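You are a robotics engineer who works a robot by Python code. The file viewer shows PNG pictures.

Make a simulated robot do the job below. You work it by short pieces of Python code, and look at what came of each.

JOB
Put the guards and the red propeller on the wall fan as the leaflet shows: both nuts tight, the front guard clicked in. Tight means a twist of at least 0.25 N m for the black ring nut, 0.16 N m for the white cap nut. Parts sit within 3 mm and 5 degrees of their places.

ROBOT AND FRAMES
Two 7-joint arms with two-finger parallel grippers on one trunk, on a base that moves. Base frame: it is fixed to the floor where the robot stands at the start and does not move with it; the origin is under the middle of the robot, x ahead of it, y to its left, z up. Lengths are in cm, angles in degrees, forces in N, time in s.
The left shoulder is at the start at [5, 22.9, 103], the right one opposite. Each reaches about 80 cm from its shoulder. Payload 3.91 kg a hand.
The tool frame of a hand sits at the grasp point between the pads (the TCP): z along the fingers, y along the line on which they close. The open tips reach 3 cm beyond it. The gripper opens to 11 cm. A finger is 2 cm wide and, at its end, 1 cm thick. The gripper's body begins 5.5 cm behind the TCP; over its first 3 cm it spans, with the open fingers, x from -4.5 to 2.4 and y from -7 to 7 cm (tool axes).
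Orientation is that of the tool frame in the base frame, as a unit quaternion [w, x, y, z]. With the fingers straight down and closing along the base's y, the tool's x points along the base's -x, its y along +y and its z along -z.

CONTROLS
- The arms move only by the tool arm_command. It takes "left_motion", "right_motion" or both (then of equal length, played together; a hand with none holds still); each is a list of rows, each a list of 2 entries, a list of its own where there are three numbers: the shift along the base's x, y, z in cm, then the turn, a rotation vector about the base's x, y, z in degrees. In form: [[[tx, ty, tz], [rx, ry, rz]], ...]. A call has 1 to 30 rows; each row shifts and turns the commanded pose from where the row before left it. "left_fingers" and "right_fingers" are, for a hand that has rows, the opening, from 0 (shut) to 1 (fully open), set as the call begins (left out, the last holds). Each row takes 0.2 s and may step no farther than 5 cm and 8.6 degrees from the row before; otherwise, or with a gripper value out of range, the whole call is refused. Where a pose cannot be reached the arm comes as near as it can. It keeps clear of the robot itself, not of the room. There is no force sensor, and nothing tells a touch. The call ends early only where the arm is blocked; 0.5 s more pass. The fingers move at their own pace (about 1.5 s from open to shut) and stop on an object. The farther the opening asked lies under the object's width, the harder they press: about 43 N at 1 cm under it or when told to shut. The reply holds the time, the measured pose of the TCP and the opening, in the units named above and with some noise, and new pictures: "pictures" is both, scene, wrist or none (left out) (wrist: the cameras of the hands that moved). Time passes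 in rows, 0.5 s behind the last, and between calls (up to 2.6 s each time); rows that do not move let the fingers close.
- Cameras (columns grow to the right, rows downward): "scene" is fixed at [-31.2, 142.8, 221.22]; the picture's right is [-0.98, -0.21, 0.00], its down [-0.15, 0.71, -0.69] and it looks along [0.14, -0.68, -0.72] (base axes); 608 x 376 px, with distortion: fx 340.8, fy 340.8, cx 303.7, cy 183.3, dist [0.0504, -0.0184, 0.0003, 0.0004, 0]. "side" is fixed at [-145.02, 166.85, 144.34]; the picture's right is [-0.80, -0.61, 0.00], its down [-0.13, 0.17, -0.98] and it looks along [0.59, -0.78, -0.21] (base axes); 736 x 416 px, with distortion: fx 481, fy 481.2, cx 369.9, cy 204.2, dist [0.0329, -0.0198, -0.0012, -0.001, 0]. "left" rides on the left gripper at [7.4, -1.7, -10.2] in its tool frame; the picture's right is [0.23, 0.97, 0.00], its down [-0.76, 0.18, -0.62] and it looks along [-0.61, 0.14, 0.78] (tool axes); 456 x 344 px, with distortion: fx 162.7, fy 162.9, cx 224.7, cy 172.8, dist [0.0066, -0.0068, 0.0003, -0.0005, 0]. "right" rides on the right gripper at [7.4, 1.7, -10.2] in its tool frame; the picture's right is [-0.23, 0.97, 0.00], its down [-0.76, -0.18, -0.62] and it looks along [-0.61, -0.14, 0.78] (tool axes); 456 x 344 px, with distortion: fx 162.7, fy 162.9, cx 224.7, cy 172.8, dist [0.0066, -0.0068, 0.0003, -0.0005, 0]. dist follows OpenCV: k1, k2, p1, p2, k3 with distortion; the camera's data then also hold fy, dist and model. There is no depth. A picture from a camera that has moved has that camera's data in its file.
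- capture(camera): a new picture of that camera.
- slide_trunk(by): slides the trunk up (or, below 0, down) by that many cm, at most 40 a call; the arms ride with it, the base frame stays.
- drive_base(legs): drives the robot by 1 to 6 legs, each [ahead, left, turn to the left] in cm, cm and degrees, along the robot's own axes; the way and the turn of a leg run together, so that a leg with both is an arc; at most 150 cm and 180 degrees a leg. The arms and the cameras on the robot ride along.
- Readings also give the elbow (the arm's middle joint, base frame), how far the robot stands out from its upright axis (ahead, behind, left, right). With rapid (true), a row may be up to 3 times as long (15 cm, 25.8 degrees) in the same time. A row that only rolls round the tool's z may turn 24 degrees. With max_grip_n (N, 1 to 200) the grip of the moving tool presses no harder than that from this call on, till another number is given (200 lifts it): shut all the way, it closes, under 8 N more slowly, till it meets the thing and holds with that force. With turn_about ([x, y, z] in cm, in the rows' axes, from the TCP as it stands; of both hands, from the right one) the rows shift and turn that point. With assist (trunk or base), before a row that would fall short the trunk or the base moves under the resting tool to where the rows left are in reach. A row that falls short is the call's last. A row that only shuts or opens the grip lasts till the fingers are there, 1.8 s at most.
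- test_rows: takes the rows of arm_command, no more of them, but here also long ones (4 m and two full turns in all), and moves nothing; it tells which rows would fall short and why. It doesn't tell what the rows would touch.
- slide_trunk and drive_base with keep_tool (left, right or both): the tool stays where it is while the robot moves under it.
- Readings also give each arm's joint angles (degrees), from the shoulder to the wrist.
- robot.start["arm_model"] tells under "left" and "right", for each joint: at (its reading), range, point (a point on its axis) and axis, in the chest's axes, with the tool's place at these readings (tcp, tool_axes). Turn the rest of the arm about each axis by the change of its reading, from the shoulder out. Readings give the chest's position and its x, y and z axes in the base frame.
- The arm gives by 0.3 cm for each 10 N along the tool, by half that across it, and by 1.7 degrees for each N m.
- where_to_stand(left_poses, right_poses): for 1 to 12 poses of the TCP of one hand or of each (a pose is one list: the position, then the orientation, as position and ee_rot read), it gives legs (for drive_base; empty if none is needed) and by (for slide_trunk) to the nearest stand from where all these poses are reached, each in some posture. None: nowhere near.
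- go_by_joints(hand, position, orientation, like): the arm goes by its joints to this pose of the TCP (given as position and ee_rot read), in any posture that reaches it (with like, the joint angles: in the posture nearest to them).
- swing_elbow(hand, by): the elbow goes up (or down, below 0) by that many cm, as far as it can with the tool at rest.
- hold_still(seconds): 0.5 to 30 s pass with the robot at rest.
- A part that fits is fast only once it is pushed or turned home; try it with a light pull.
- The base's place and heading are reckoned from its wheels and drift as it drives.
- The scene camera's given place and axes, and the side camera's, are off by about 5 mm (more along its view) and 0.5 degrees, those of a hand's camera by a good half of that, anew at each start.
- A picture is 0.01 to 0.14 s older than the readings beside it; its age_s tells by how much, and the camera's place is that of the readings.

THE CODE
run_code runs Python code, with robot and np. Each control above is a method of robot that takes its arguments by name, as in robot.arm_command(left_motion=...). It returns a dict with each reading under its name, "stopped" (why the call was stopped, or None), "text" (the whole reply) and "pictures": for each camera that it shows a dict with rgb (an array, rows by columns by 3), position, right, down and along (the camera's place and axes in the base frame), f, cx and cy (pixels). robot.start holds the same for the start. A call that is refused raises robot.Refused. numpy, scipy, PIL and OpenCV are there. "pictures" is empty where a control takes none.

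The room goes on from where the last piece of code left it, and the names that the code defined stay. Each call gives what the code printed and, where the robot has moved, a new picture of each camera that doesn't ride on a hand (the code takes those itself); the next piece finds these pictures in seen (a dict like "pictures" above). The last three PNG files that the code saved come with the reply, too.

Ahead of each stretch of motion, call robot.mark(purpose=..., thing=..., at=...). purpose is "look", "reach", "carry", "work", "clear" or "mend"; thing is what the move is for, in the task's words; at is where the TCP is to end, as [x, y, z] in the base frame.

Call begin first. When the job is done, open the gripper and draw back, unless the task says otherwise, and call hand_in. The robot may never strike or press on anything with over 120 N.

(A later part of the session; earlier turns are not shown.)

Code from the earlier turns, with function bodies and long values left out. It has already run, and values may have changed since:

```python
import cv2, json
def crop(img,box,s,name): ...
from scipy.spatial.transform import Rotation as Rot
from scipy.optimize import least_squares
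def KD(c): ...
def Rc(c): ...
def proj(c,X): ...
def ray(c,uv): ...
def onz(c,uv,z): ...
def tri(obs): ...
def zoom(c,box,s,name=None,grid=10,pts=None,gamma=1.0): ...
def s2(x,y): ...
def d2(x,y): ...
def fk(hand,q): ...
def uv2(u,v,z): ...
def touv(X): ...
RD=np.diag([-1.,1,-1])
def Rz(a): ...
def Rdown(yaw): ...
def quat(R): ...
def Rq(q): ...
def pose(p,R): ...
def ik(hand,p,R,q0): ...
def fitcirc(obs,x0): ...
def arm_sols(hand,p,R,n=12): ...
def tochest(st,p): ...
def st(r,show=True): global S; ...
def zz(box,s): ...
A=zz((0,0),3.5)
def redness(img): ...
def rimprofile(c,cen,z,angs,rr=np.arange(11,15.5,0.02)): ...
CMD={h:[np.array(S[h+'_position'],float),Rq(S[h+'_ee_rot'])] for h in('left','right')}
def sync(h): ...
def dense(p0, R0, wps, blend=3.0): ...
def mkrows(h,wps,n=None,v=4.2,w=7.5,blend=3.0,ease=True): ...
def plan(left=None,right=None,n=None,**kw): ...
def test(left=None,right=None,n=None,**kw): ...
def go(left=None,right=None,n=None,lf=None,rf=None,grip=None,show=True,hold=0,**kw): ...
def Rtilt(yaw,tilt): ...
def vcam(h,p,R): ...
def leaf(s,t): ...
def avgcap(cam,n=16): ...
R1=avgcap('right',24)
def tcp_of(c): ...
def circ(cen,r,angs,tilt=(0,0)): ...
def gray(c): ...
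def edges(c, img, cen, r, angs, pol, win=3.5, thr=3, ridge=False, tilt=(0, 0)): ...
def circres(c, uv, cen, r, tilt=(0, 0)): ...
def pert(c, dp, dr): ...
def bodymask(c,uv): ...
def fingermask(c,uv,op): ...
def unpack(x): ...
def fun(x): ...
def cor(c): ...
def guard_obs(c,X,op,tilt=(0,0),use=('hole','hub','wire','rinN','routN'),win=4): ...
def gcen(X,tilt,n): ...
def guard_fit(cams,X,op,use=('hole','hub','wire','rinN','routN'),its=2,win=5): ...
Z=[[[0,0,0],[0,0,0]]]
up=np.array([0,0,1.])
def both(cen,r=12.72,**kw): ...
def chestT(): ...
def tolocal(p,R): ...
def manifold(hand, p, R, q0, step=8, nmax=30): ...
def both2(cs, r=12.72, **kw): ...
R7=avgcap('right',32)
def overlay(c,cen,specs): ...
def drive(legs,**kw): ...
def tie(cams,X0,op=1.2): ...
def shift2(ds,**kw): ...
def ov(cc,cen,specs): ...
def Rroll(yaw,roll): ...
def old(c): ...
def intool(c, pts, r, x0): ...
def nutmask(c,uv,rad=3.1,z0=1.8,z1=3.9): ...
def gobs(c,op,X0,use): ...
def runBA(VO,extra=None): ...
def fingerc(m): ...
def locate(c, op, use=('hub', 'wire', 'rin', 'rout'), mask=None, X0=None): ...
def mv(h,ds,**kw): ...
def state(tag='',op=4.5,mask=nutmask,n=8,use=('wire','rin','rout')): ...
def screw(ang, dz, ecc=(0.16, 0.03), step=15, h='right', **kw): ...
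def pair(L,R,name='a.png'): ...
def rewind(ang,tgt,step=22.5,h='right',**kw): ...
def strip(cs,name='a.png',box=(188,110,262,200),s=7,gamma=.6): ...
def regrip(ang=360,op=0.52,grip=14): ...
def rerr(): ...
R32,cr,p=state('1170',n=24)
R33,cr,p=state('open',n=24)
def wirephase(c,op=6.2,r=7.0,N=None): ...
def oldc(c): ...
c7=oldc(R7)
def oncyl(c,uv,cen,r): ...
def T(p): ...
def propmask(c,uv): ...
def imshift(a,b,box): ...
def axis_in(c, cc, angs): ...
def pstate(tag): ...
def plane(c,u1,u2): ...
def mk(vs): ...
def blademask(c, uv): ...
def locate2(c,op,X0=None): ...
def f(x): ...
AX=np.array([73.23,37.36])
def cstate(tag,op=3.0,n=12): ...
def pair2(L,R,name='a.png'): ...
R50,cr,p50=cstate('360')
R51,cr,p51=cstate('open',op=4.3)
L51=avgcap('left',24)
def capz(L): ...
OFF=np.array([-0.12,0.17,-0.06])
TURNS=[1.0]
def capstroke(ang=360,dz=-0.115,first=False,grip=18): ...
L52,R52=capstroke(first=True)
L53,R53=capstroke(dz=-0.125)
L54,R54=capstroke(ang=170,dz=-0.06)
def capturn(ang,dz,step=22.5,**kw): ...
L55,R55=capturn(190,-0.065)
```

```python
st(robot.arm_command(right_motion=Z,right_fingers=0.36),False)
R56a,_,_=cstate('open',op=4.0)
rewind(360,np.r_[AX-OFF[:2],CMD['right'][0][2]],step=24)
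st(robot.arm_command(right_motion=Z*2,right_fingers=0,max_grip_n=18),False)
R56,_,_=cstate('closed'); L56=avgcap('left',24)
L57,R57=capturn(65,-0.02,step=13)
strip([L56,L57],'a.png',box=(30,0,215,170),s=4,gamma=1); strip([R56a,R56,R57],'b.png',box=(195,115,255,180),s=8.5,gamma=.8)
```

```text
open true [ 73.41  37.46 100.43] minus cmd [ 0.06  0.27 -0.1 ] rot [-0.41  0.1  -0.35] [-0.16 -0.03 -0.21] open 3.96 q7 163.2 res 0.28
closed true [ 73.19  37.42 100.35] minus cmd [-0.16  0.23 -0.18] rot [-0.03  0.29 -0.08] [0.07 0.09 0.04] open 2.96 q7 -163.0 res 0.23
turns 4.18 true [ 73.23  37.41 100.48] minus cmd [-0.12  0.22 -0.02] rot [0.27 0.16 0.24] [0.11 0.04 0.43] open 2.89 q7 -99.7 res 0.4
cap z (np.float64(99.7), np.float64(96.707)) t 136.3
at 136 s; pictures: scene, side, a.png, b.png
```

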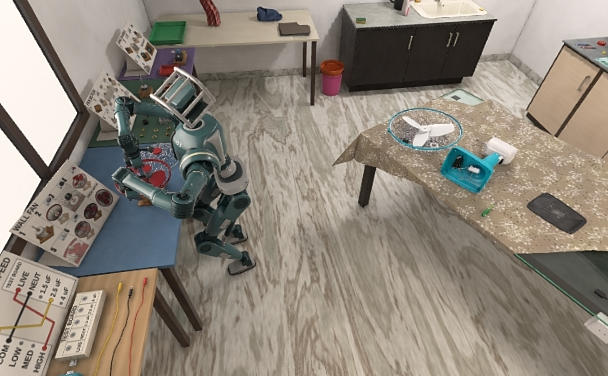

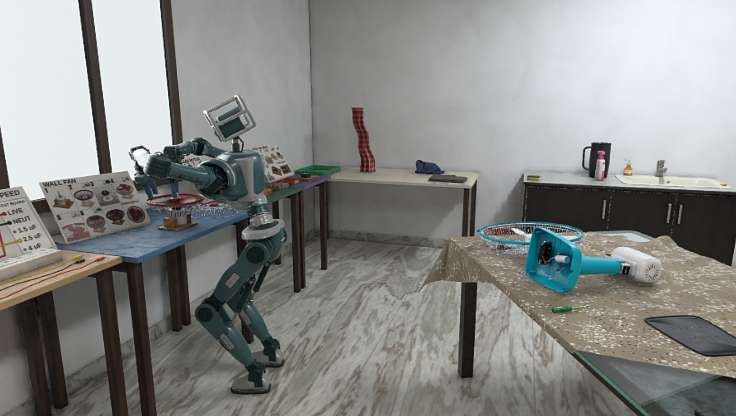

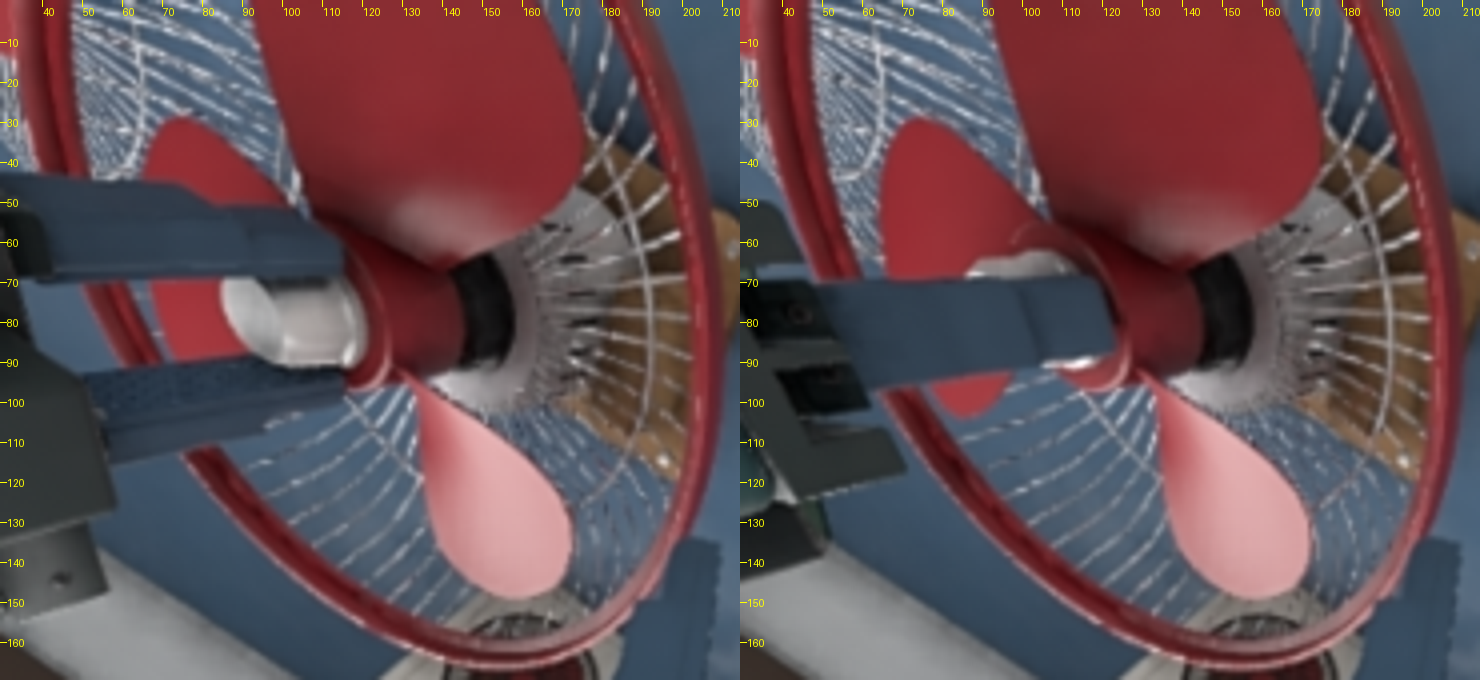

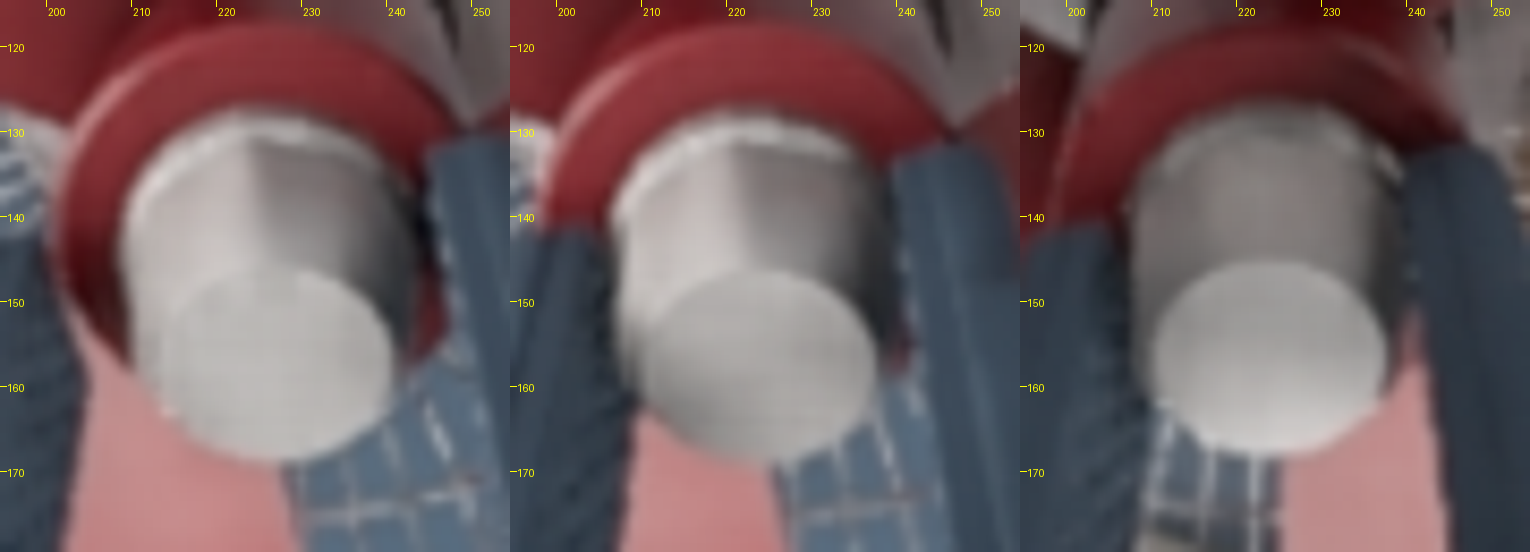

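```python
L58,R58=capturn(25,0,step=4.2,right_fingers=0,max_grip_n=30)
print(S['right_joint angles'])
strip([L57,L58],'a.png',box=(30,0,215,170),s=4,gamma=1); strip([R57,R58],'b.png',box=(195,115,255,180),s=11,gamma=.8)
```

```text
turns 4.25 true [ 73.24  37.43 100.54] minus cmd [-0.11  0.24  0.03] rot [ 0.22  0.26 -0.39] [ 0.19  0.27 -0.3 ] open 2.84 q7 -75.1 res 0.38
cap z (np.float64(99.7), np.float64(96.854)) t 137.8
[110.7, 11.6, -92.1, 106.2, -69.8, 86.3, -75.1]
at 138 s; pictures: scene, side, a.png, b.png
```

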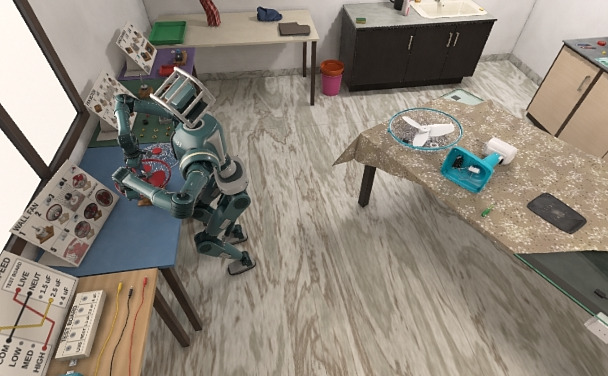

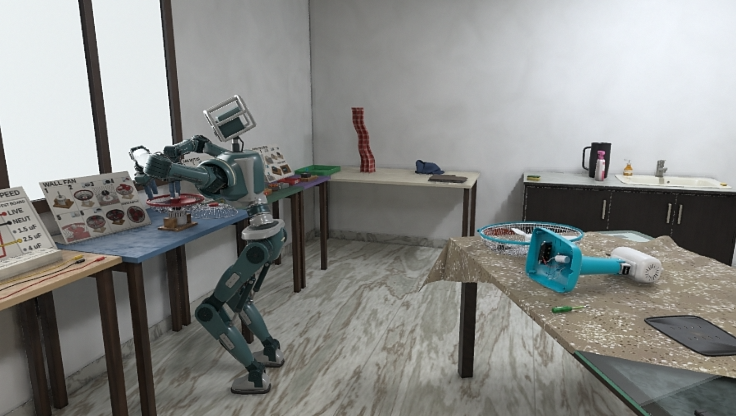

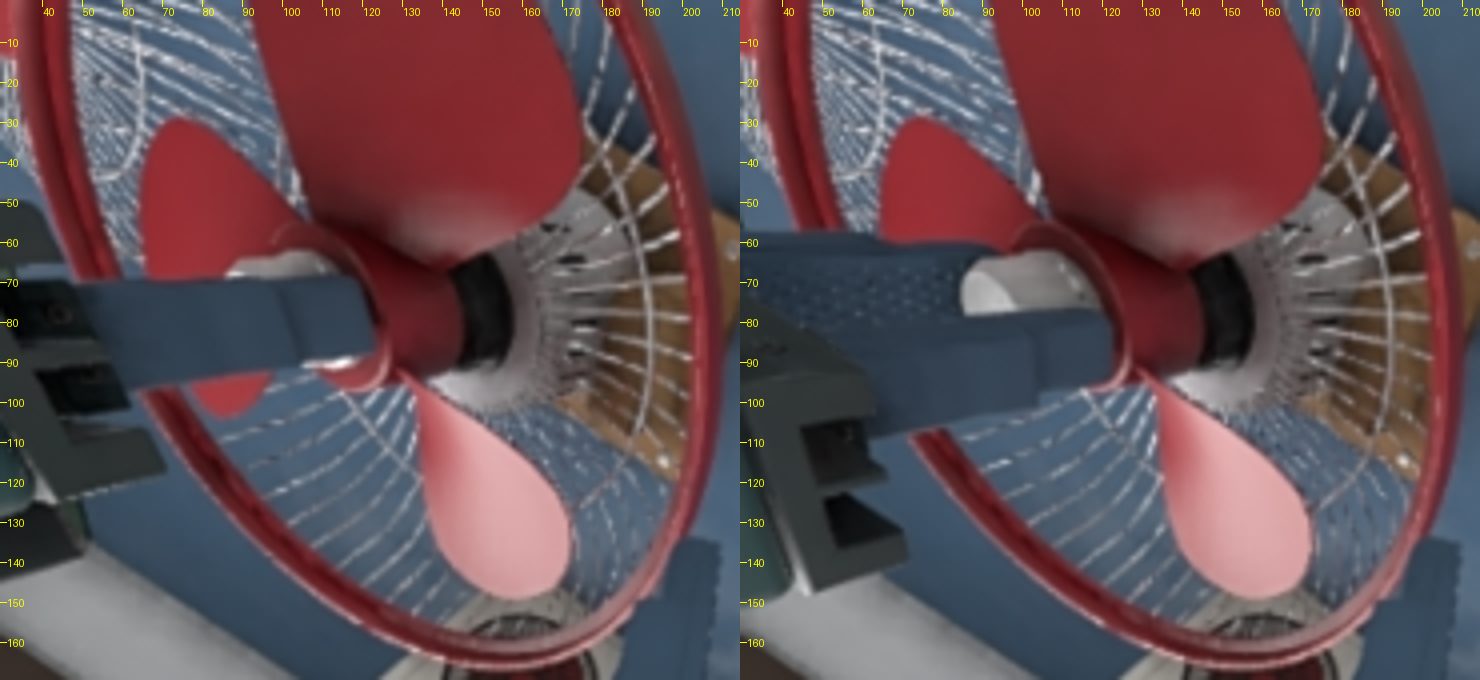

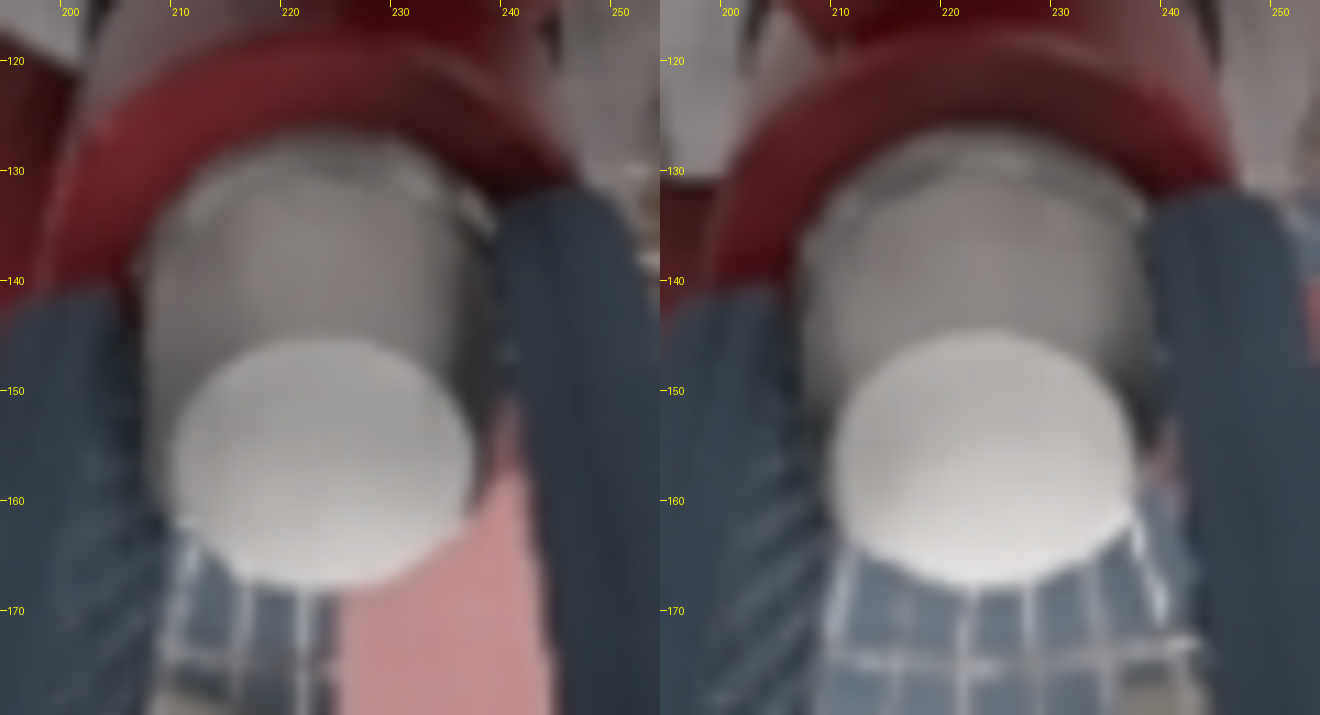

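```python
L59,R59=capturn(16,0,step=4)
print(S['right_joint angles'])
strip([R58,R59],'b.png',box=(195,115,255,180),s=11,gamma=.8)
```

```text
turns 4.29 true [ 73.32  37.4  100.53] minus cmd [-0.03  0.21  0.03] rot [0.29 0.22 0.33] [0.11 0.12 0.36] open 2.89 q7 -60.3 res 0.32
cap z (np.float64(99.293), np.float64(96.905)) t 139.0
[112.0, 11.5, -93.3, 106.2, -68.9, 85.1, -60.3]
at 139 s; pictures: scene, side, b.png
```

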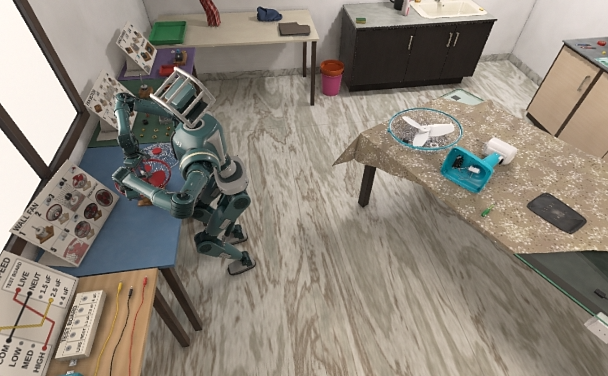

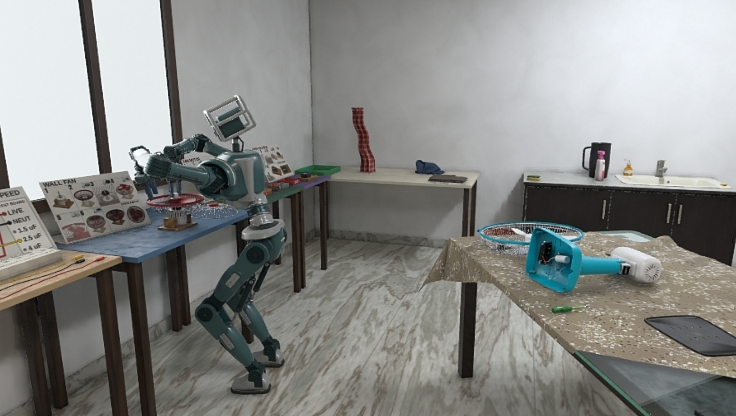

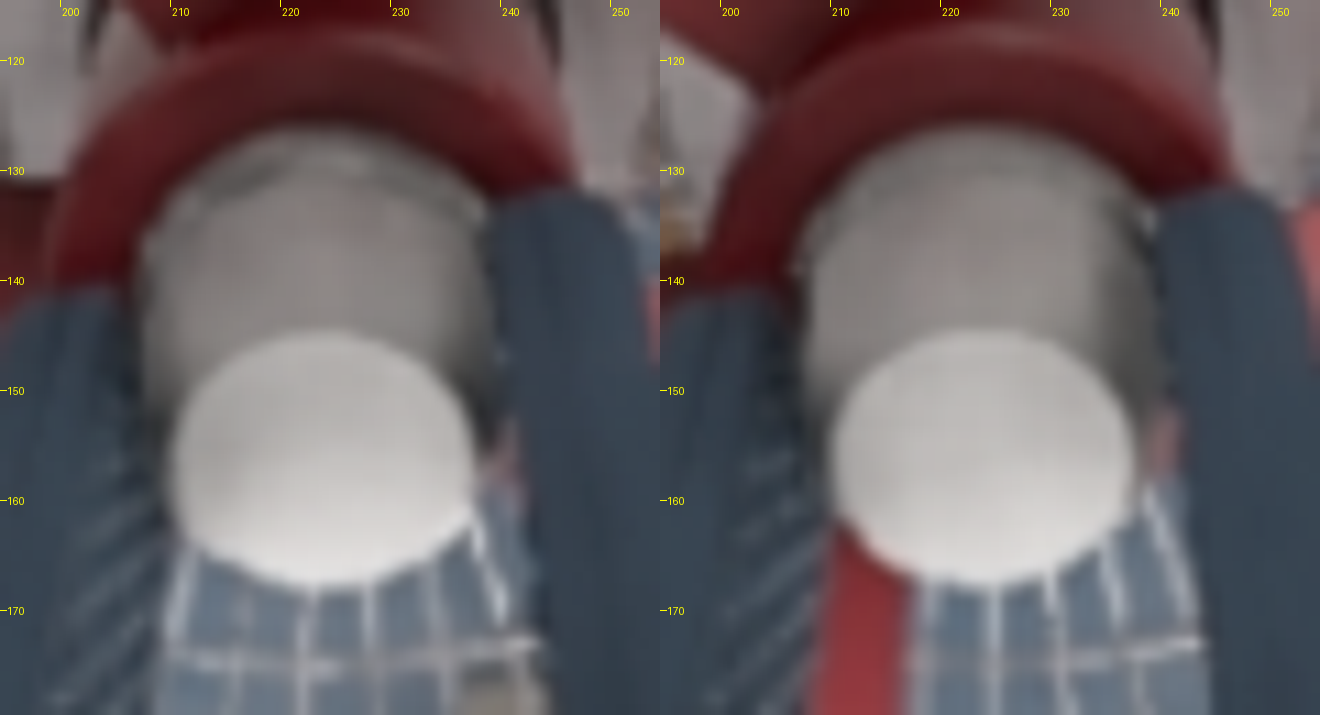

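```python
def yawfk(q):
    _,R,_=fk('right',q); return Rot.from_matrix(R@RD.T).as_euler('zyx',degrees=True)[0]
def relrot(a,b,boxes):
    # turn of the hand about its own z between two pictures, from still features left and right
    pa=[];pb=[]
    ga=gray(a).astype(np.uint8); gb=gray(b).astype(np.uint8); m=np.zeros_like(ga)
    for x0,y0,x1,y1 in boxes: m[y0:y1,x0:x1]=255
    f0=cv2.goodFeaturesToTrack(ga,150,0.03,4,mask=m); f1,ok,_=cv2.calcOpticalFlowPyrLK(ga,gb,f0,None,winSize=(15,15),maxLevel=1)
    f0=f0[ok[:,0]==1,0]; f1=f1[ok[:,0]==1,0]; ca=cor(a); X=onz(ca,f0,92.0); p,R=tcp_of(a)
    def f(x):
        Y=(X-p)@Rz(-x[0]).T+p-x[1:4]; return (proj(ca,Y)-f1).ravel()
    s=least_squares(f,np.zeros(4),loss='soft_l1',f_scale=.2); return s.x.round(2),len(f0),np.median(abs(s.fun)).round(2)
R59=avgcap('right',24); q0=list(S['right_joint angles'])
st(robot.arm_command(right_motion=Z,right_fingers=0.38),False)
R60,_,_=cstate('open',op=4.2,n=24); L60=avgcap('left',24); q1=S['right_joint angles']
print(q0,q1,'spring-back by joints',round(yawfk(q0)-yawfk(q1),2))
BX=[(60,5,160,150),(290,5,390,150),(160,5,290,80)]
print('cap',relrot(R59,R60,BX)); print('ring nut',relrot(R32,R33,BX)); print('cap turn 4',relrot(R55,R56a,BX)); print('cap turn 1',relrot(R50,R51,BX))
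strip([R56a,R60],'b.png',box=(195,115,255,180),s=11,gamma=.8); strip([L51,L56,L60],'a.png',box=(75,55,130,100),s=10,gamma=1); print(capz(L60))
```

```text
open true [ 73.36  37.3  100.23] minus cmd [ 0.01  0.11 -0.27] rot [ 0.26  0.19 -0.18] [-0.01  0.23 -0.22] open 4.23 q7 -59.6 res 0.36
[112.0, 11.5, -93.3, 106.2, -68.9, 85.1, -60.3] [111.8, 11.6, -93.6, 106.5, -69.1, 84.8, -59.6] spring-back by joints 0.61
cap (array([-0.83,  0.04, -0.1 , -0.29]), 150, np.float64(0.4))
ring nut (array([-1.07, -0.  ,  0.02, -0.1 ]), 150, np.float64(0.15))
cap turn 4 (array([-0.32,  0.2 ,  0.13, -0.12]), 149, np.float64(0.23))
cap turn 1 (array([-0.32,  0.11, -0.03, -0.1 ]), 150, np.float64(0.19))
(np.float64(99.316), np.float64(96.982))
at 140 s; pictures: scene, side, b.png, a.png
```

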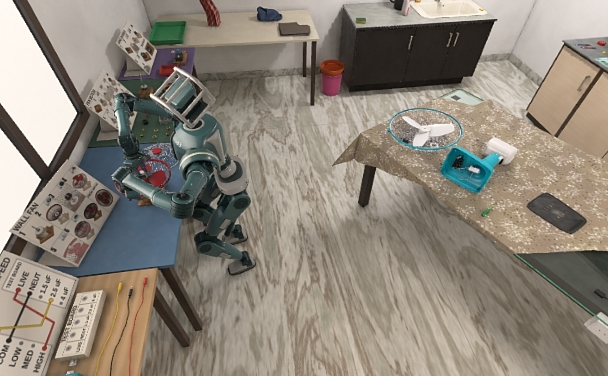

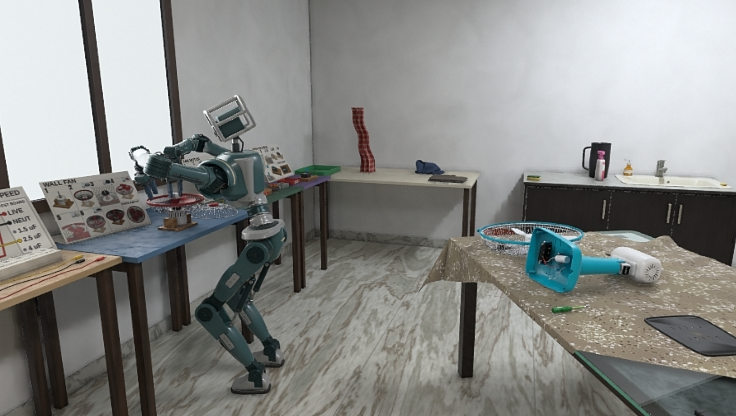

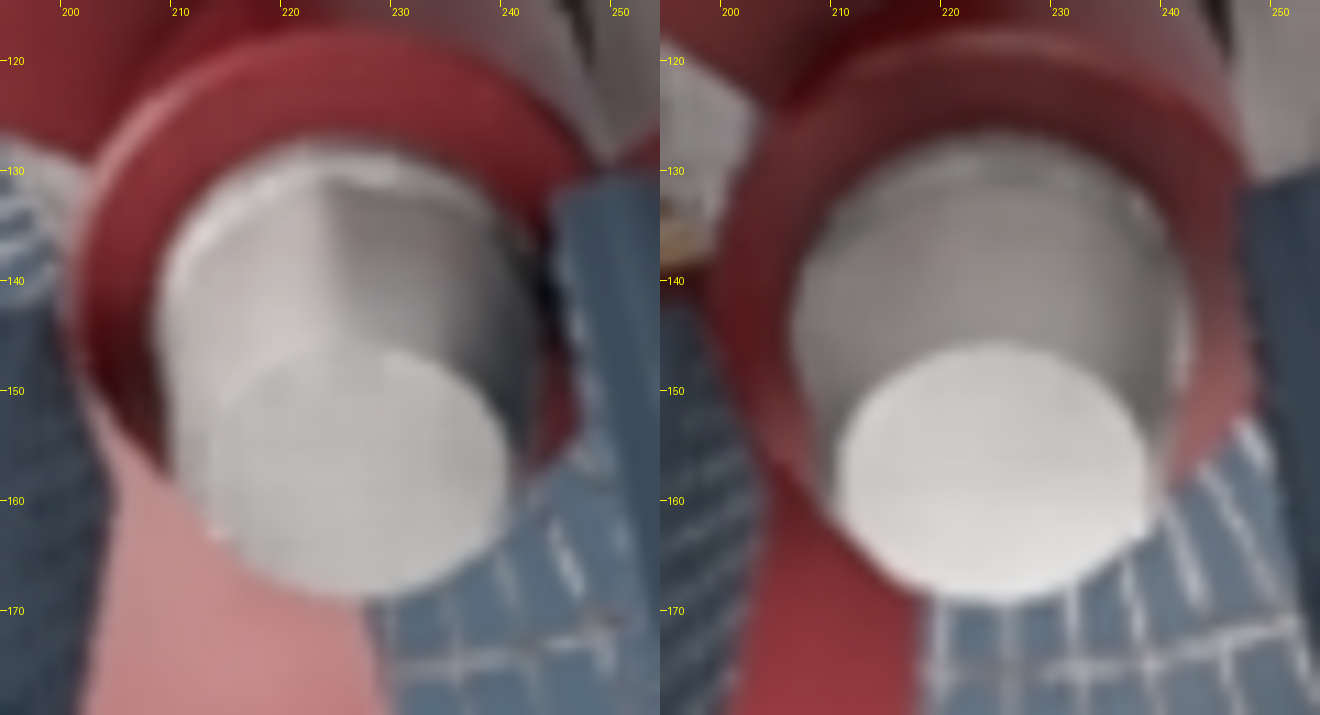

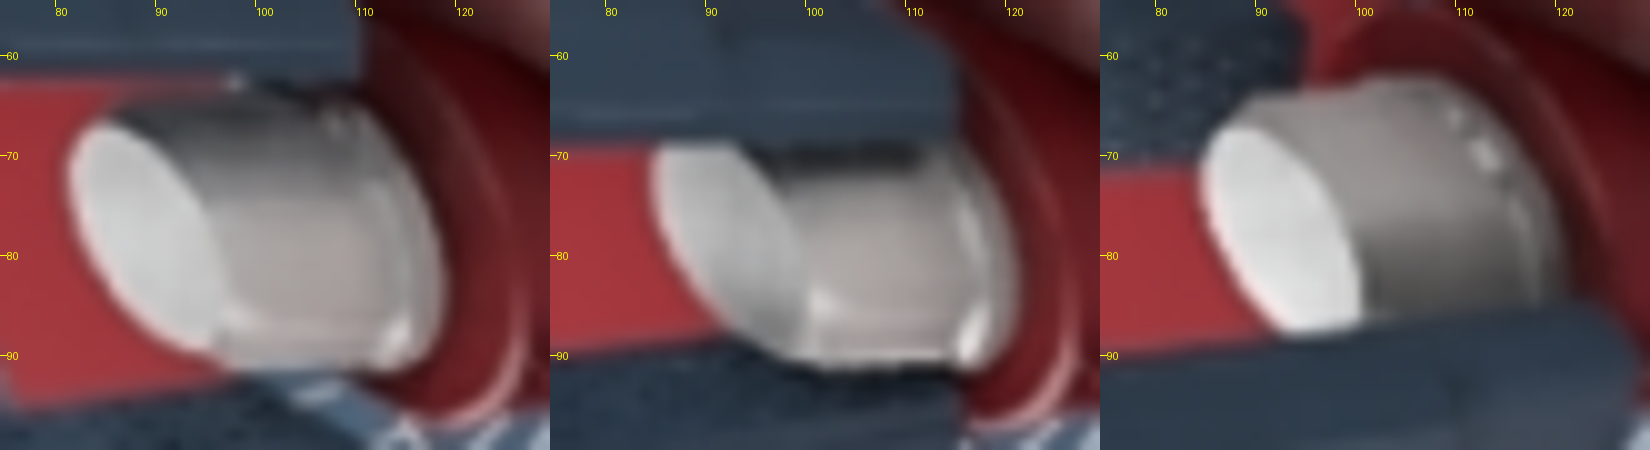

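```python
zoom(R7,(35,72,100,128),16,'a.png',grid=5)
def frontfit(cs,x0):
    x=np.array(x0,float)
    for it in range(3):
        o=[]
        for c,cc,an in cs:
            g=c['rgb'][...,0].astype(float)
            o.append((cc,edges(cc,g,x[:3],x[3],an,1,5 if it==0 else 2.5,ridge=True),edges(cc,g,[x[0],x[1],x[4]],x[5],range(0,360,8),1,5 if it==0 else 2.5,ridge=True)))
        s=least_squares(lambda x:np.concatenate([np.r_[circres(cc,u1,x[:3],x[3]),circres(cc,u2,[x[0],x[1],x[4]],x[5])] for cc,u1,u2 in o]),x,loss='soft_l1',f_scale=.3); x=s.x
    return x,np.median(abs(s.fun)),o
cR1=oldc(R1)
X,e=tri([(c7,A(226,352)),(cR1,A(353,376))]); print('badge',X.round(2),e)
x,e,o=frontfit([(R7,c7,range(20,230,6)),(R1,cR1,range(0,360,8))],[X[0],X[1],81.95,12.8,X[2]-1.3,8.5]); print(x.round(2),e); FG=x
zoom(R7,(0,0,170,165),6,'b.png',grid=20,pts=[o[0][1],o[0][2]])
```

```text
badge [84.45  7.78 86.21] [array([0. , 0.6]), array([-0. , -0.4])]
[83.62  9.11 83.04 12.46 86.88  7.44] 0.3000029141606769
at 140 s; pictures: a.png, b.png
```

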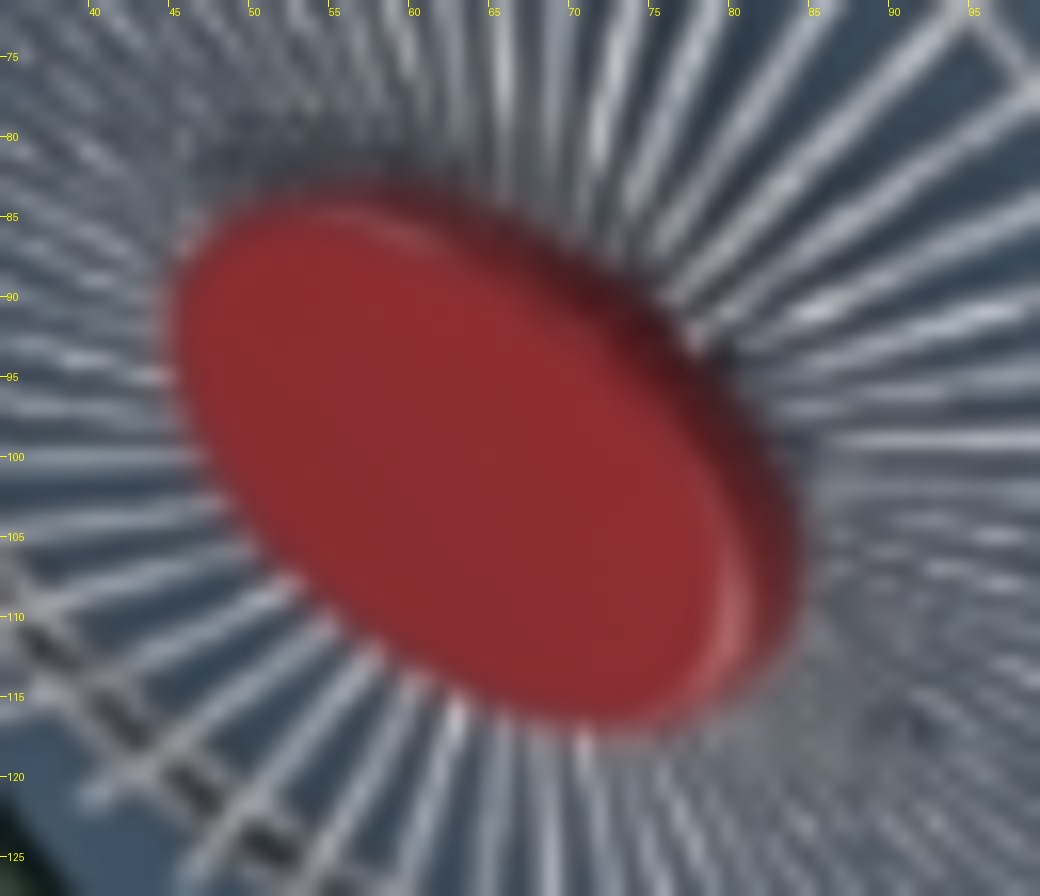

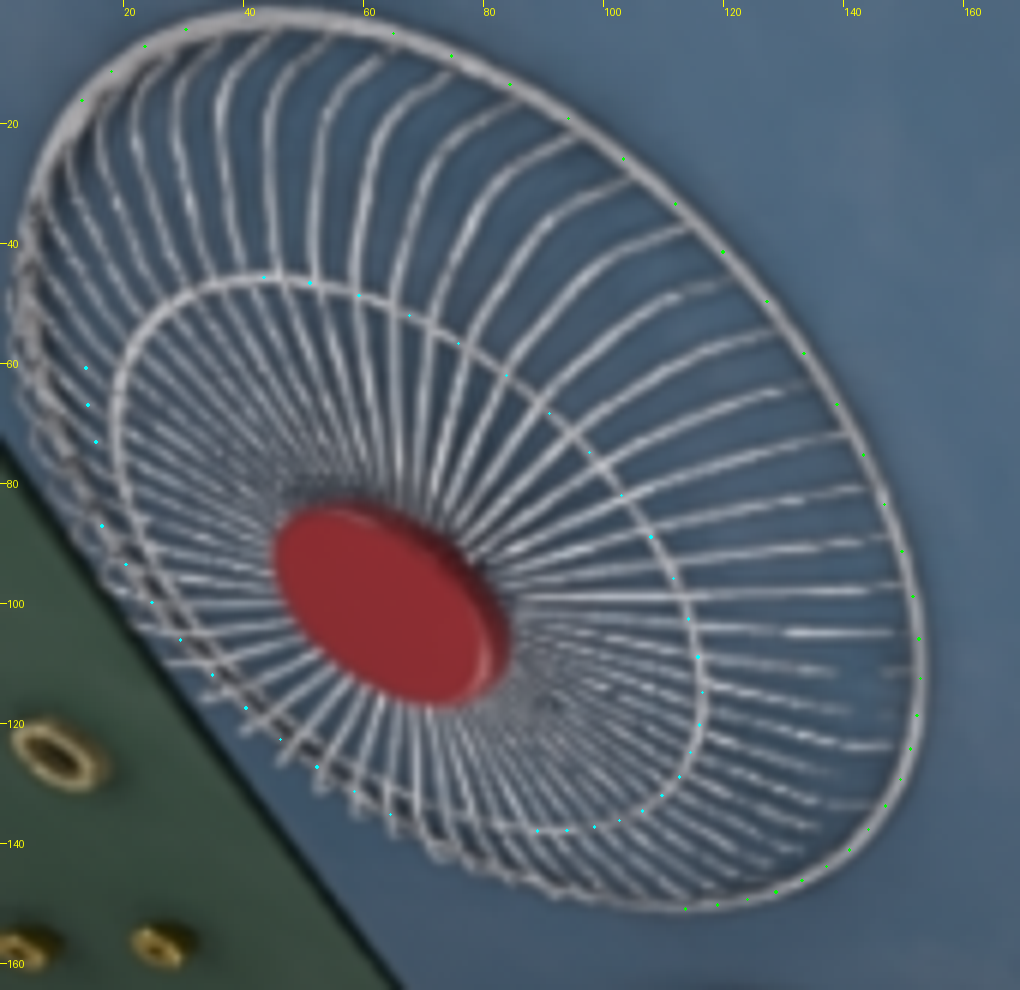

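```python
BD=np.array([84.1,8.4]); YF=4.
wr=[(CMD['right'][0]+up*3.6,CMD['right'][1]),(T([81.5,15.5,102.5]),Rdown(YF)),(T([*BD,96.0]),Rdown(YF))]
W,rows=plan(right=wr+[(T([*BD,89.5]),Rdown(YF))],blend=2); t=robot.test_rows(**rows)['text']; print(t)
o,e=manifold('right',[*BD,89.8],Rdown(YF),[100,80,-100,135,-75,80,-110],step=16,nmax=4)
for q,el in o: print('  ',q.round(0),el.round(0),round(e,2))
if t.startswith('every row'):
    robot.mark(purpose='reach',thing='front guard',at=[float(BD[0]),float(BD[1]),89.8])
    go(right=wr,blend=2,rf=0.68)
    R61=avgcap('right',24); L61=avgcap('left',24)
    zoom(R61,(0,0,456,240),3.5,'a.png',grid=20); zoom(R61,(185,80,265,160),12,'b.png',grid=5); zoom(L61,(30,0,215,170),6,'c.png',grid=20)
```

```text
every row is in reach
   [ 56.  78. -57. 142. -94.  95. -91.] [ 12. -53.  -4.] 0.0
   [ 67.  79. -68. 142. -93.  93. -91.] [ 12. -53.  -2.] 0.0
   [ 77.  80. -80. 142. -93.  91. -91.] [ 12. -53.  -1.] 0.0
   [ 88.  80. -91. 142. -92.  89. -91.] [ 12. -53.  -0.] 0.0
   [  99.   80. -103.  142.  -92.   87.  -91.] [ 12. -53.   1.] 0.0
   [ 110.   79. -114.  142.  -91.   85.  -91.] [ 12. -53.   2.] 0.0
   [ 121.   78. -126.  142.  -90.   82.  -91.] [ 12. -53.   3.] 0.0
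   [ 131.   76. -137.  142.  -89.   79.  -91.] [ 13. -53.   5.] 0.0
t 142.0 stopped None base [45.9, 17.39, 31.0] chest [45.82, 17.49, 109.95]
  left [ 64.13  54.15 104.04] uv [ 78.83  28.81 104.04] ypr [ 29.  -11.  -19.1] open 3.25 q [ -39  112   56  124  -54   76 -131]
  right [83.94  8.45 96.04] uv [ 81.73 -20.91  96.04] ypr [ 3.9  0.1 -0.1] open 7.49 q [106  79 -94 141 -79  95 -90]
  err right [-0.28  0.22 -0.02] [-0.1  0.1 -0.1]
at 142 s; pictures: scene, side, a.png, b.png, c.png
```

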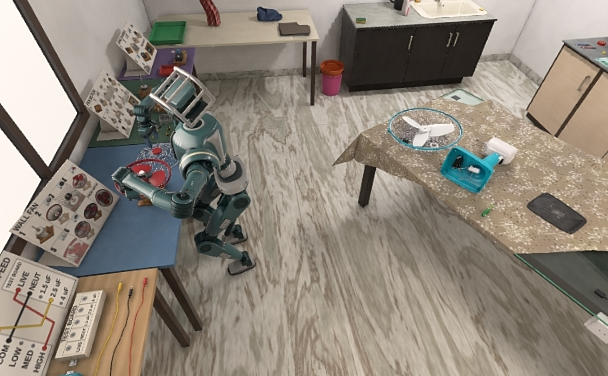

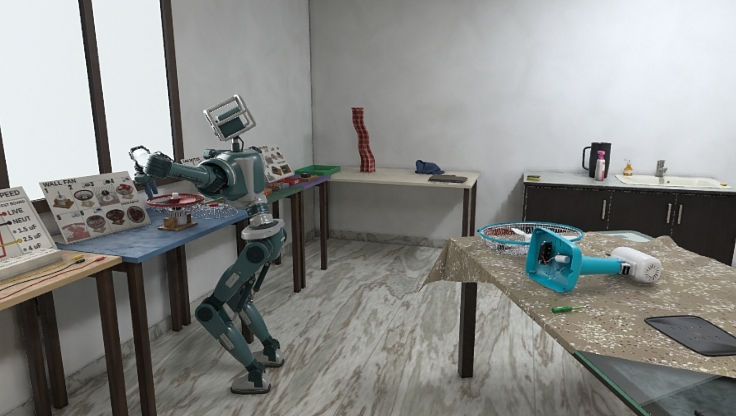

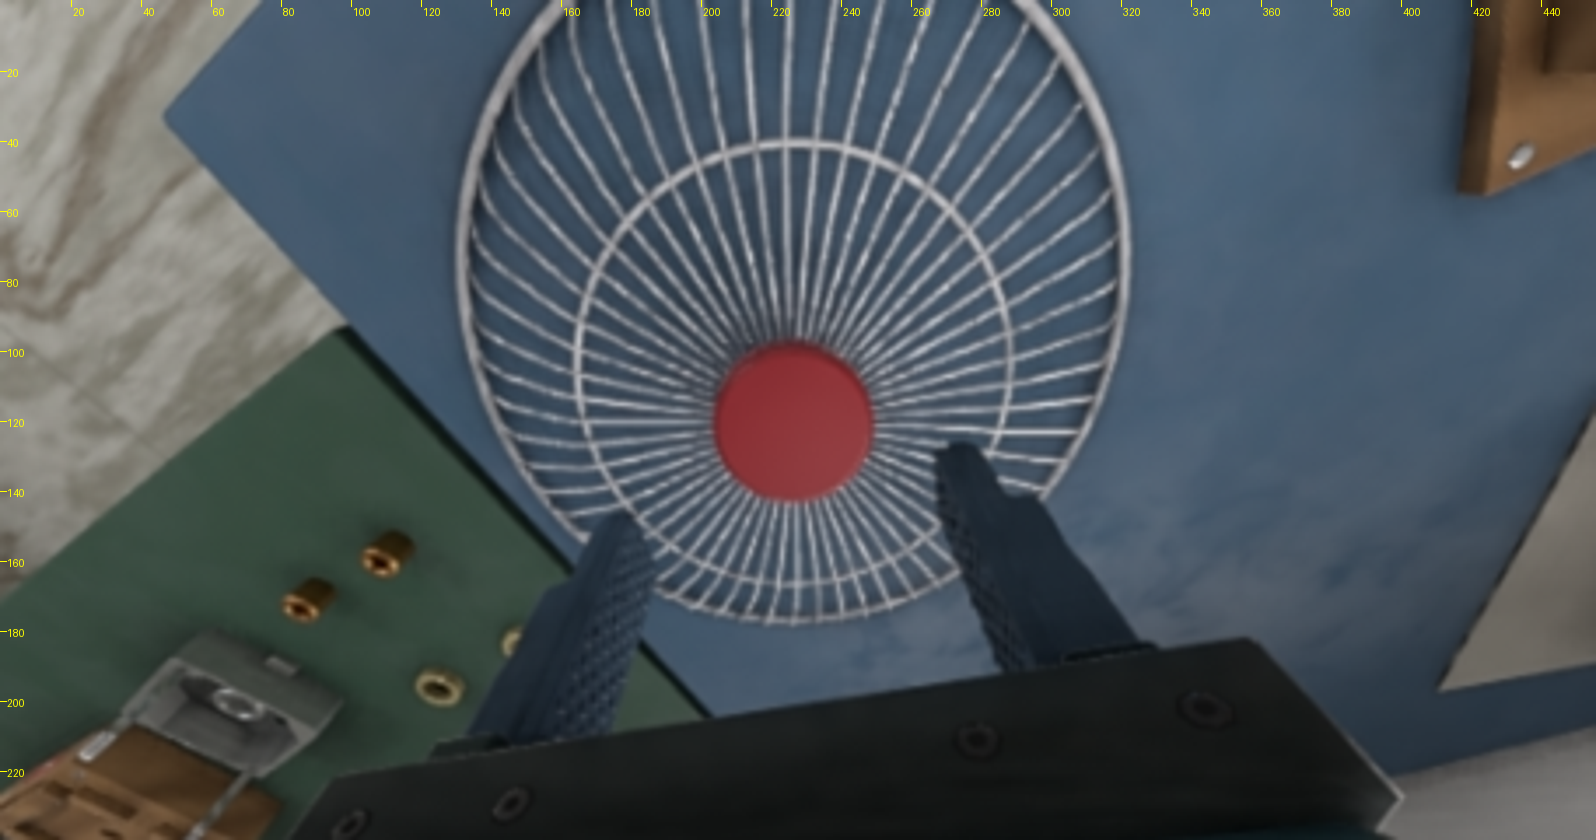

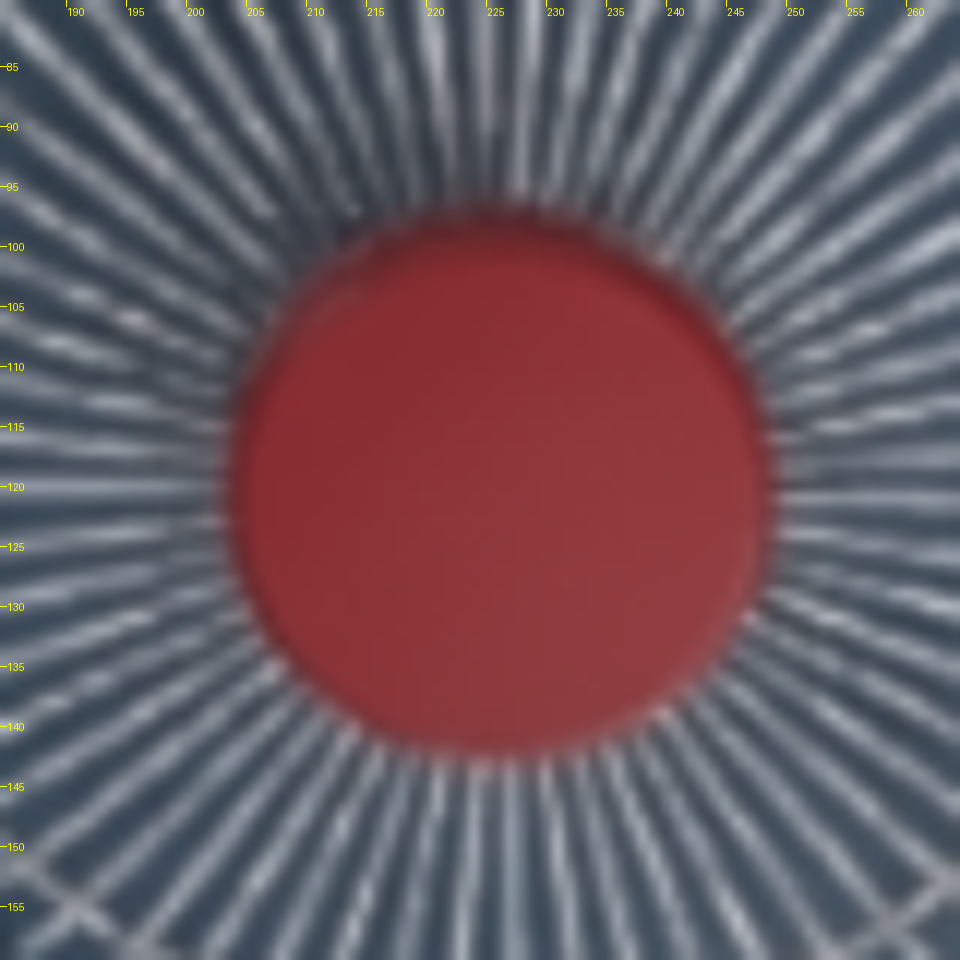

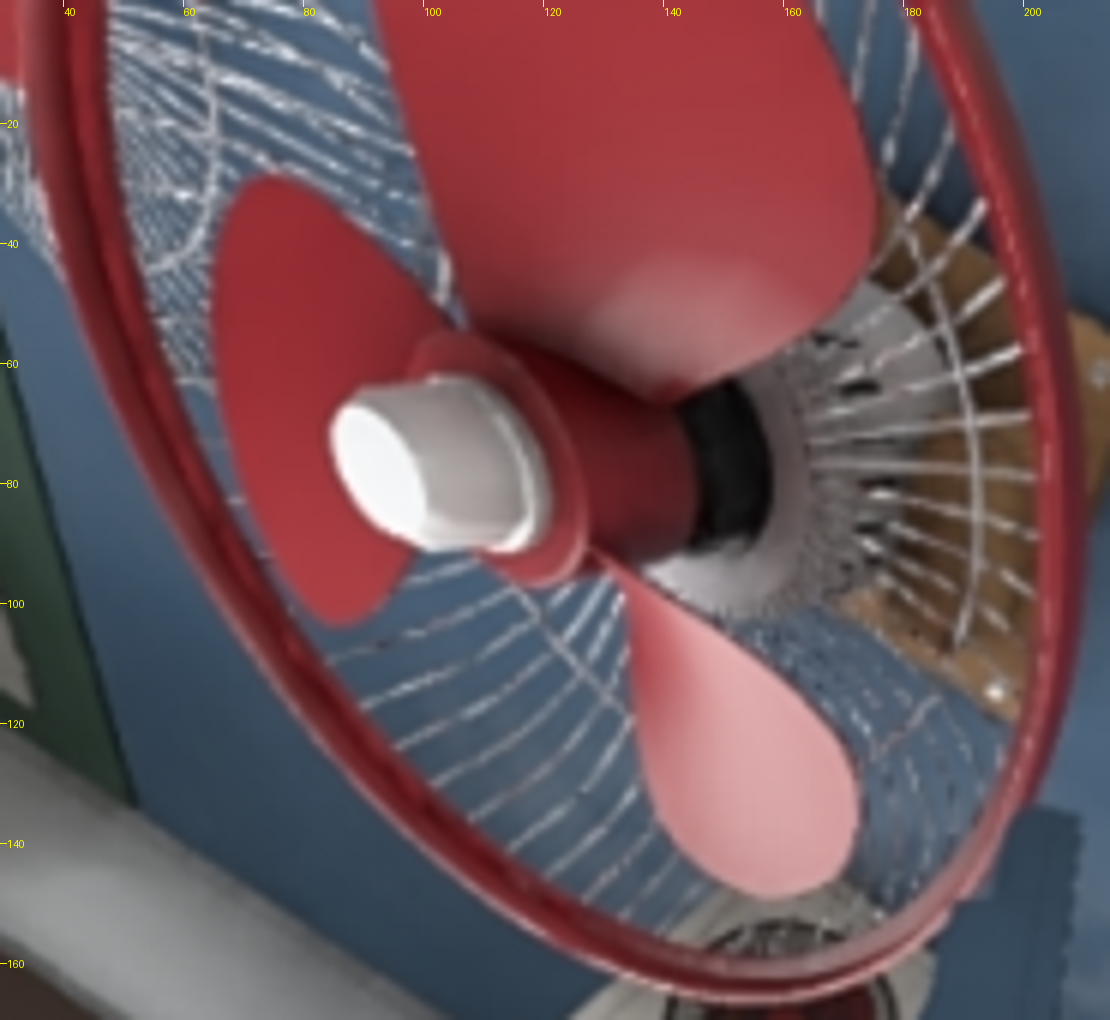

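```python
c61=cor(R61); b_=zz((185,80),12); a7=zz((35,72),16)
bt61=[b_(*q) for q in[(228,500),(255,380),(330,292),(420,248),(500,238),(600,256),(690,312),(750,395),(778,500),(745,625),(650,722),(500,766),(350,722),(260,630)]]
bb61=[b_(*q) for q in[(340,262),(420,215),(500,200),(600,220),(680,275)]]
bt7=[a7(*q) for q in[(167,320),(200,230),(280,200),(400,220),(540,290),(650,390),(725,510),(750,620),(715,705),(630,737),(490,715),(340,620),(220,480)]]
bb7=[a7(*q) for q in[(400,180),(520,215),(640,280),(740,380),(800,500),(800,600),(770,665)]]
x=np.array([83.8,8.6,82.0,12.75,86.2,8.0,87.4,2.65,86.5,0,0,0])
g61=R61['rgb'][...,0].astype(float); g7=R7['rgb'][...,0].astype(float)
for it in range(3):
    c7s=dict(c7); c7s['position']=c7['position']+x[9:12]; w=6 if it==0 else 2.5
    fm=lambda uv:uv[fingermask(R61,uv,7.5)]
    u1=fm(edges(c61,g61,x[:3],x[3],list(range(60,310,5)),1,w,ridge=True)); u2=fm(edges(c61,g61,[x[0],x[1],x[4]],x[5],range(0,360,6),1,w,ridge=True))
    u3=edges(c7s,g7,x[:3],x[3],range(20,210,6),1,w,ridge=True); u4=edges(c7s,g7,[x[0],x[1],x[4]],x[5],range(0,250,6),1,w,ridge=True)
    def f(x):
        c7s=dict(c7); c7s['position']=c7['position']+x[9:12]; C=lambda z:[x[0],x[1],z]
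        return np.r_[circres(c61,u1,x[:3],x[3]),circres(c61,u2,C(x[4]),x[5]),circres(c7s,u3,x[:3],x[3]),circres(c7s,u4,C(x[4]),x[5]),
          circres(c61,np.array(bt61),C(x[6]),x[7]),circres(c61,np.array(bb61),C(x[8]),x[7]),circres(c7s,np.array(bt7),C(x[6]),x[7]),circres(c7s,np.array(bb7),C(x[8]),x[7]),x[9:12]/np.array([.6,.6,.3]),(x[2]-82.0)/.15]
    s=least_squares(f,x,loss='soft_l1',f_scale=.4); x=s.x
print(x.round(2),np.median(abs(s.fun)).round(2)); FG=x.copy()
p,R=tcp_of(R61); print(p.round(2),'badge top in tool',(R.T@(np.array([x[0],x[1],x[6]])-p)).round(2))
zoom(R61,(110,0,340,190),5,'a.png',grid=20,pts=[u1,u2,proj(c61,circ([x[0],x[1],x[6]],x[7],range(0,360,15)))])
```

```text
[ 8.401e+01  8.490e+00  8.200e+01  1.275e+01  8.571e+01  7.520e+00
  8.738e+01  2.650e+00  8.630e+01 -3.000e-02 -4.000e-02  5.000e-02] 0.1
[84.01  8.27 96.01] badge top in tool [-0.03  0.19  8.63]
at 142 s; pictures: a.png
```

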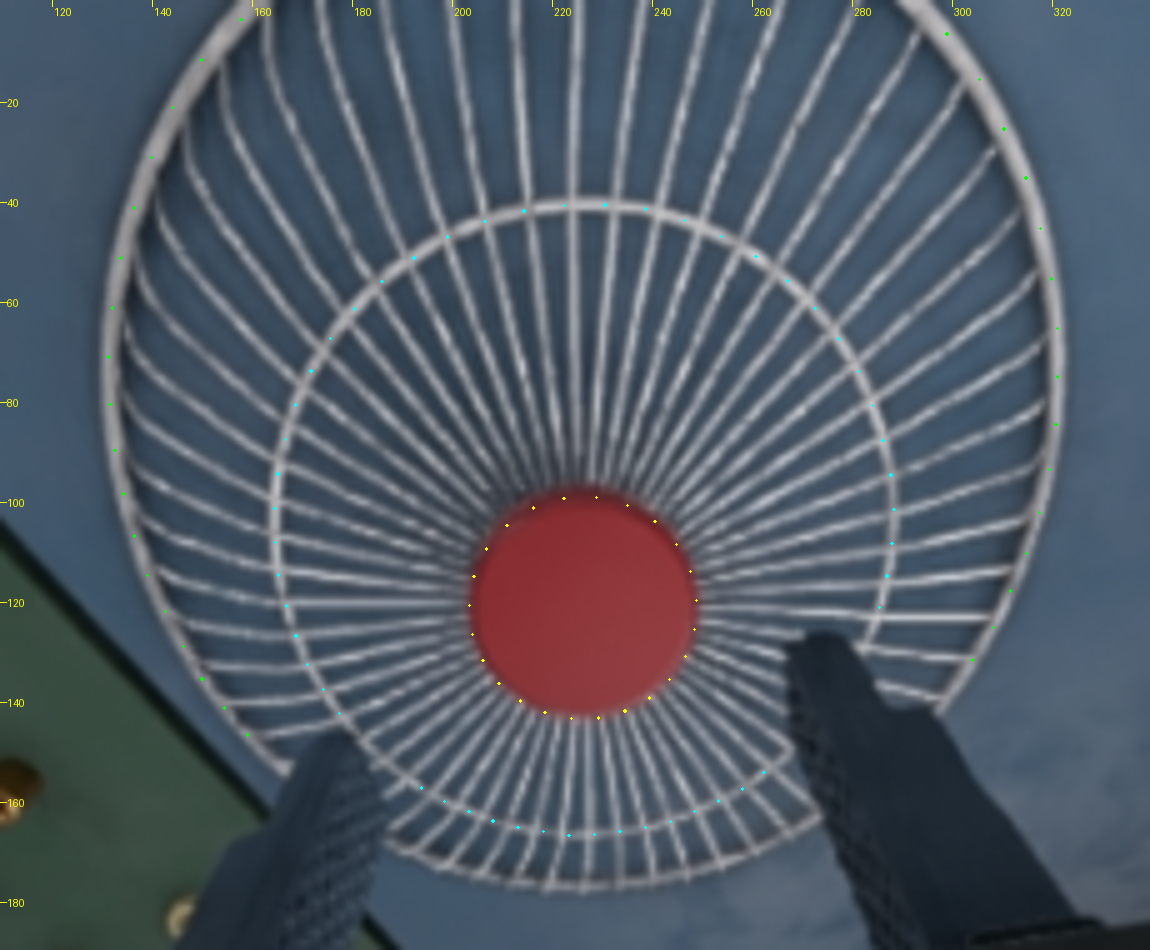

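```python
import inspect
print(CMD['right'][0], FG if 'FG' in globals() else None)
from PIL import Image
c=robot.capture(camera='right')['pictures']['right']
Image.fromarray(c['rgb']).resize((456*3,344*3),Image.BICUBIC).save('r.png')
c2=robot.capture(camera='left')['pictures']['left']
Image.fromarray(c2['rgb']).resize((456*3,344*3),Image.BICUBIC).save('l.png')
c3=robot.capture(camera='scene')['pictures']['scene']
Image.fromarray(c3['rgb']).resize((608*2,376*2),Image.BICUBIC).save('s.png')
```

```text
[84.22  8.23 96.06] [ 8.40117709e+01  8.48669539e+00  8.20032320e+01  1.27546681e+01
  8.57083178e+01  7.52294678e+00  8.73813975e+01  2.65161814e+00
  8.62999634e+01 -3.20432922e-02 -3.77340389e-02  4.75190861e-02]
at 142 s; pictures: r.png, l.png, s.png
```

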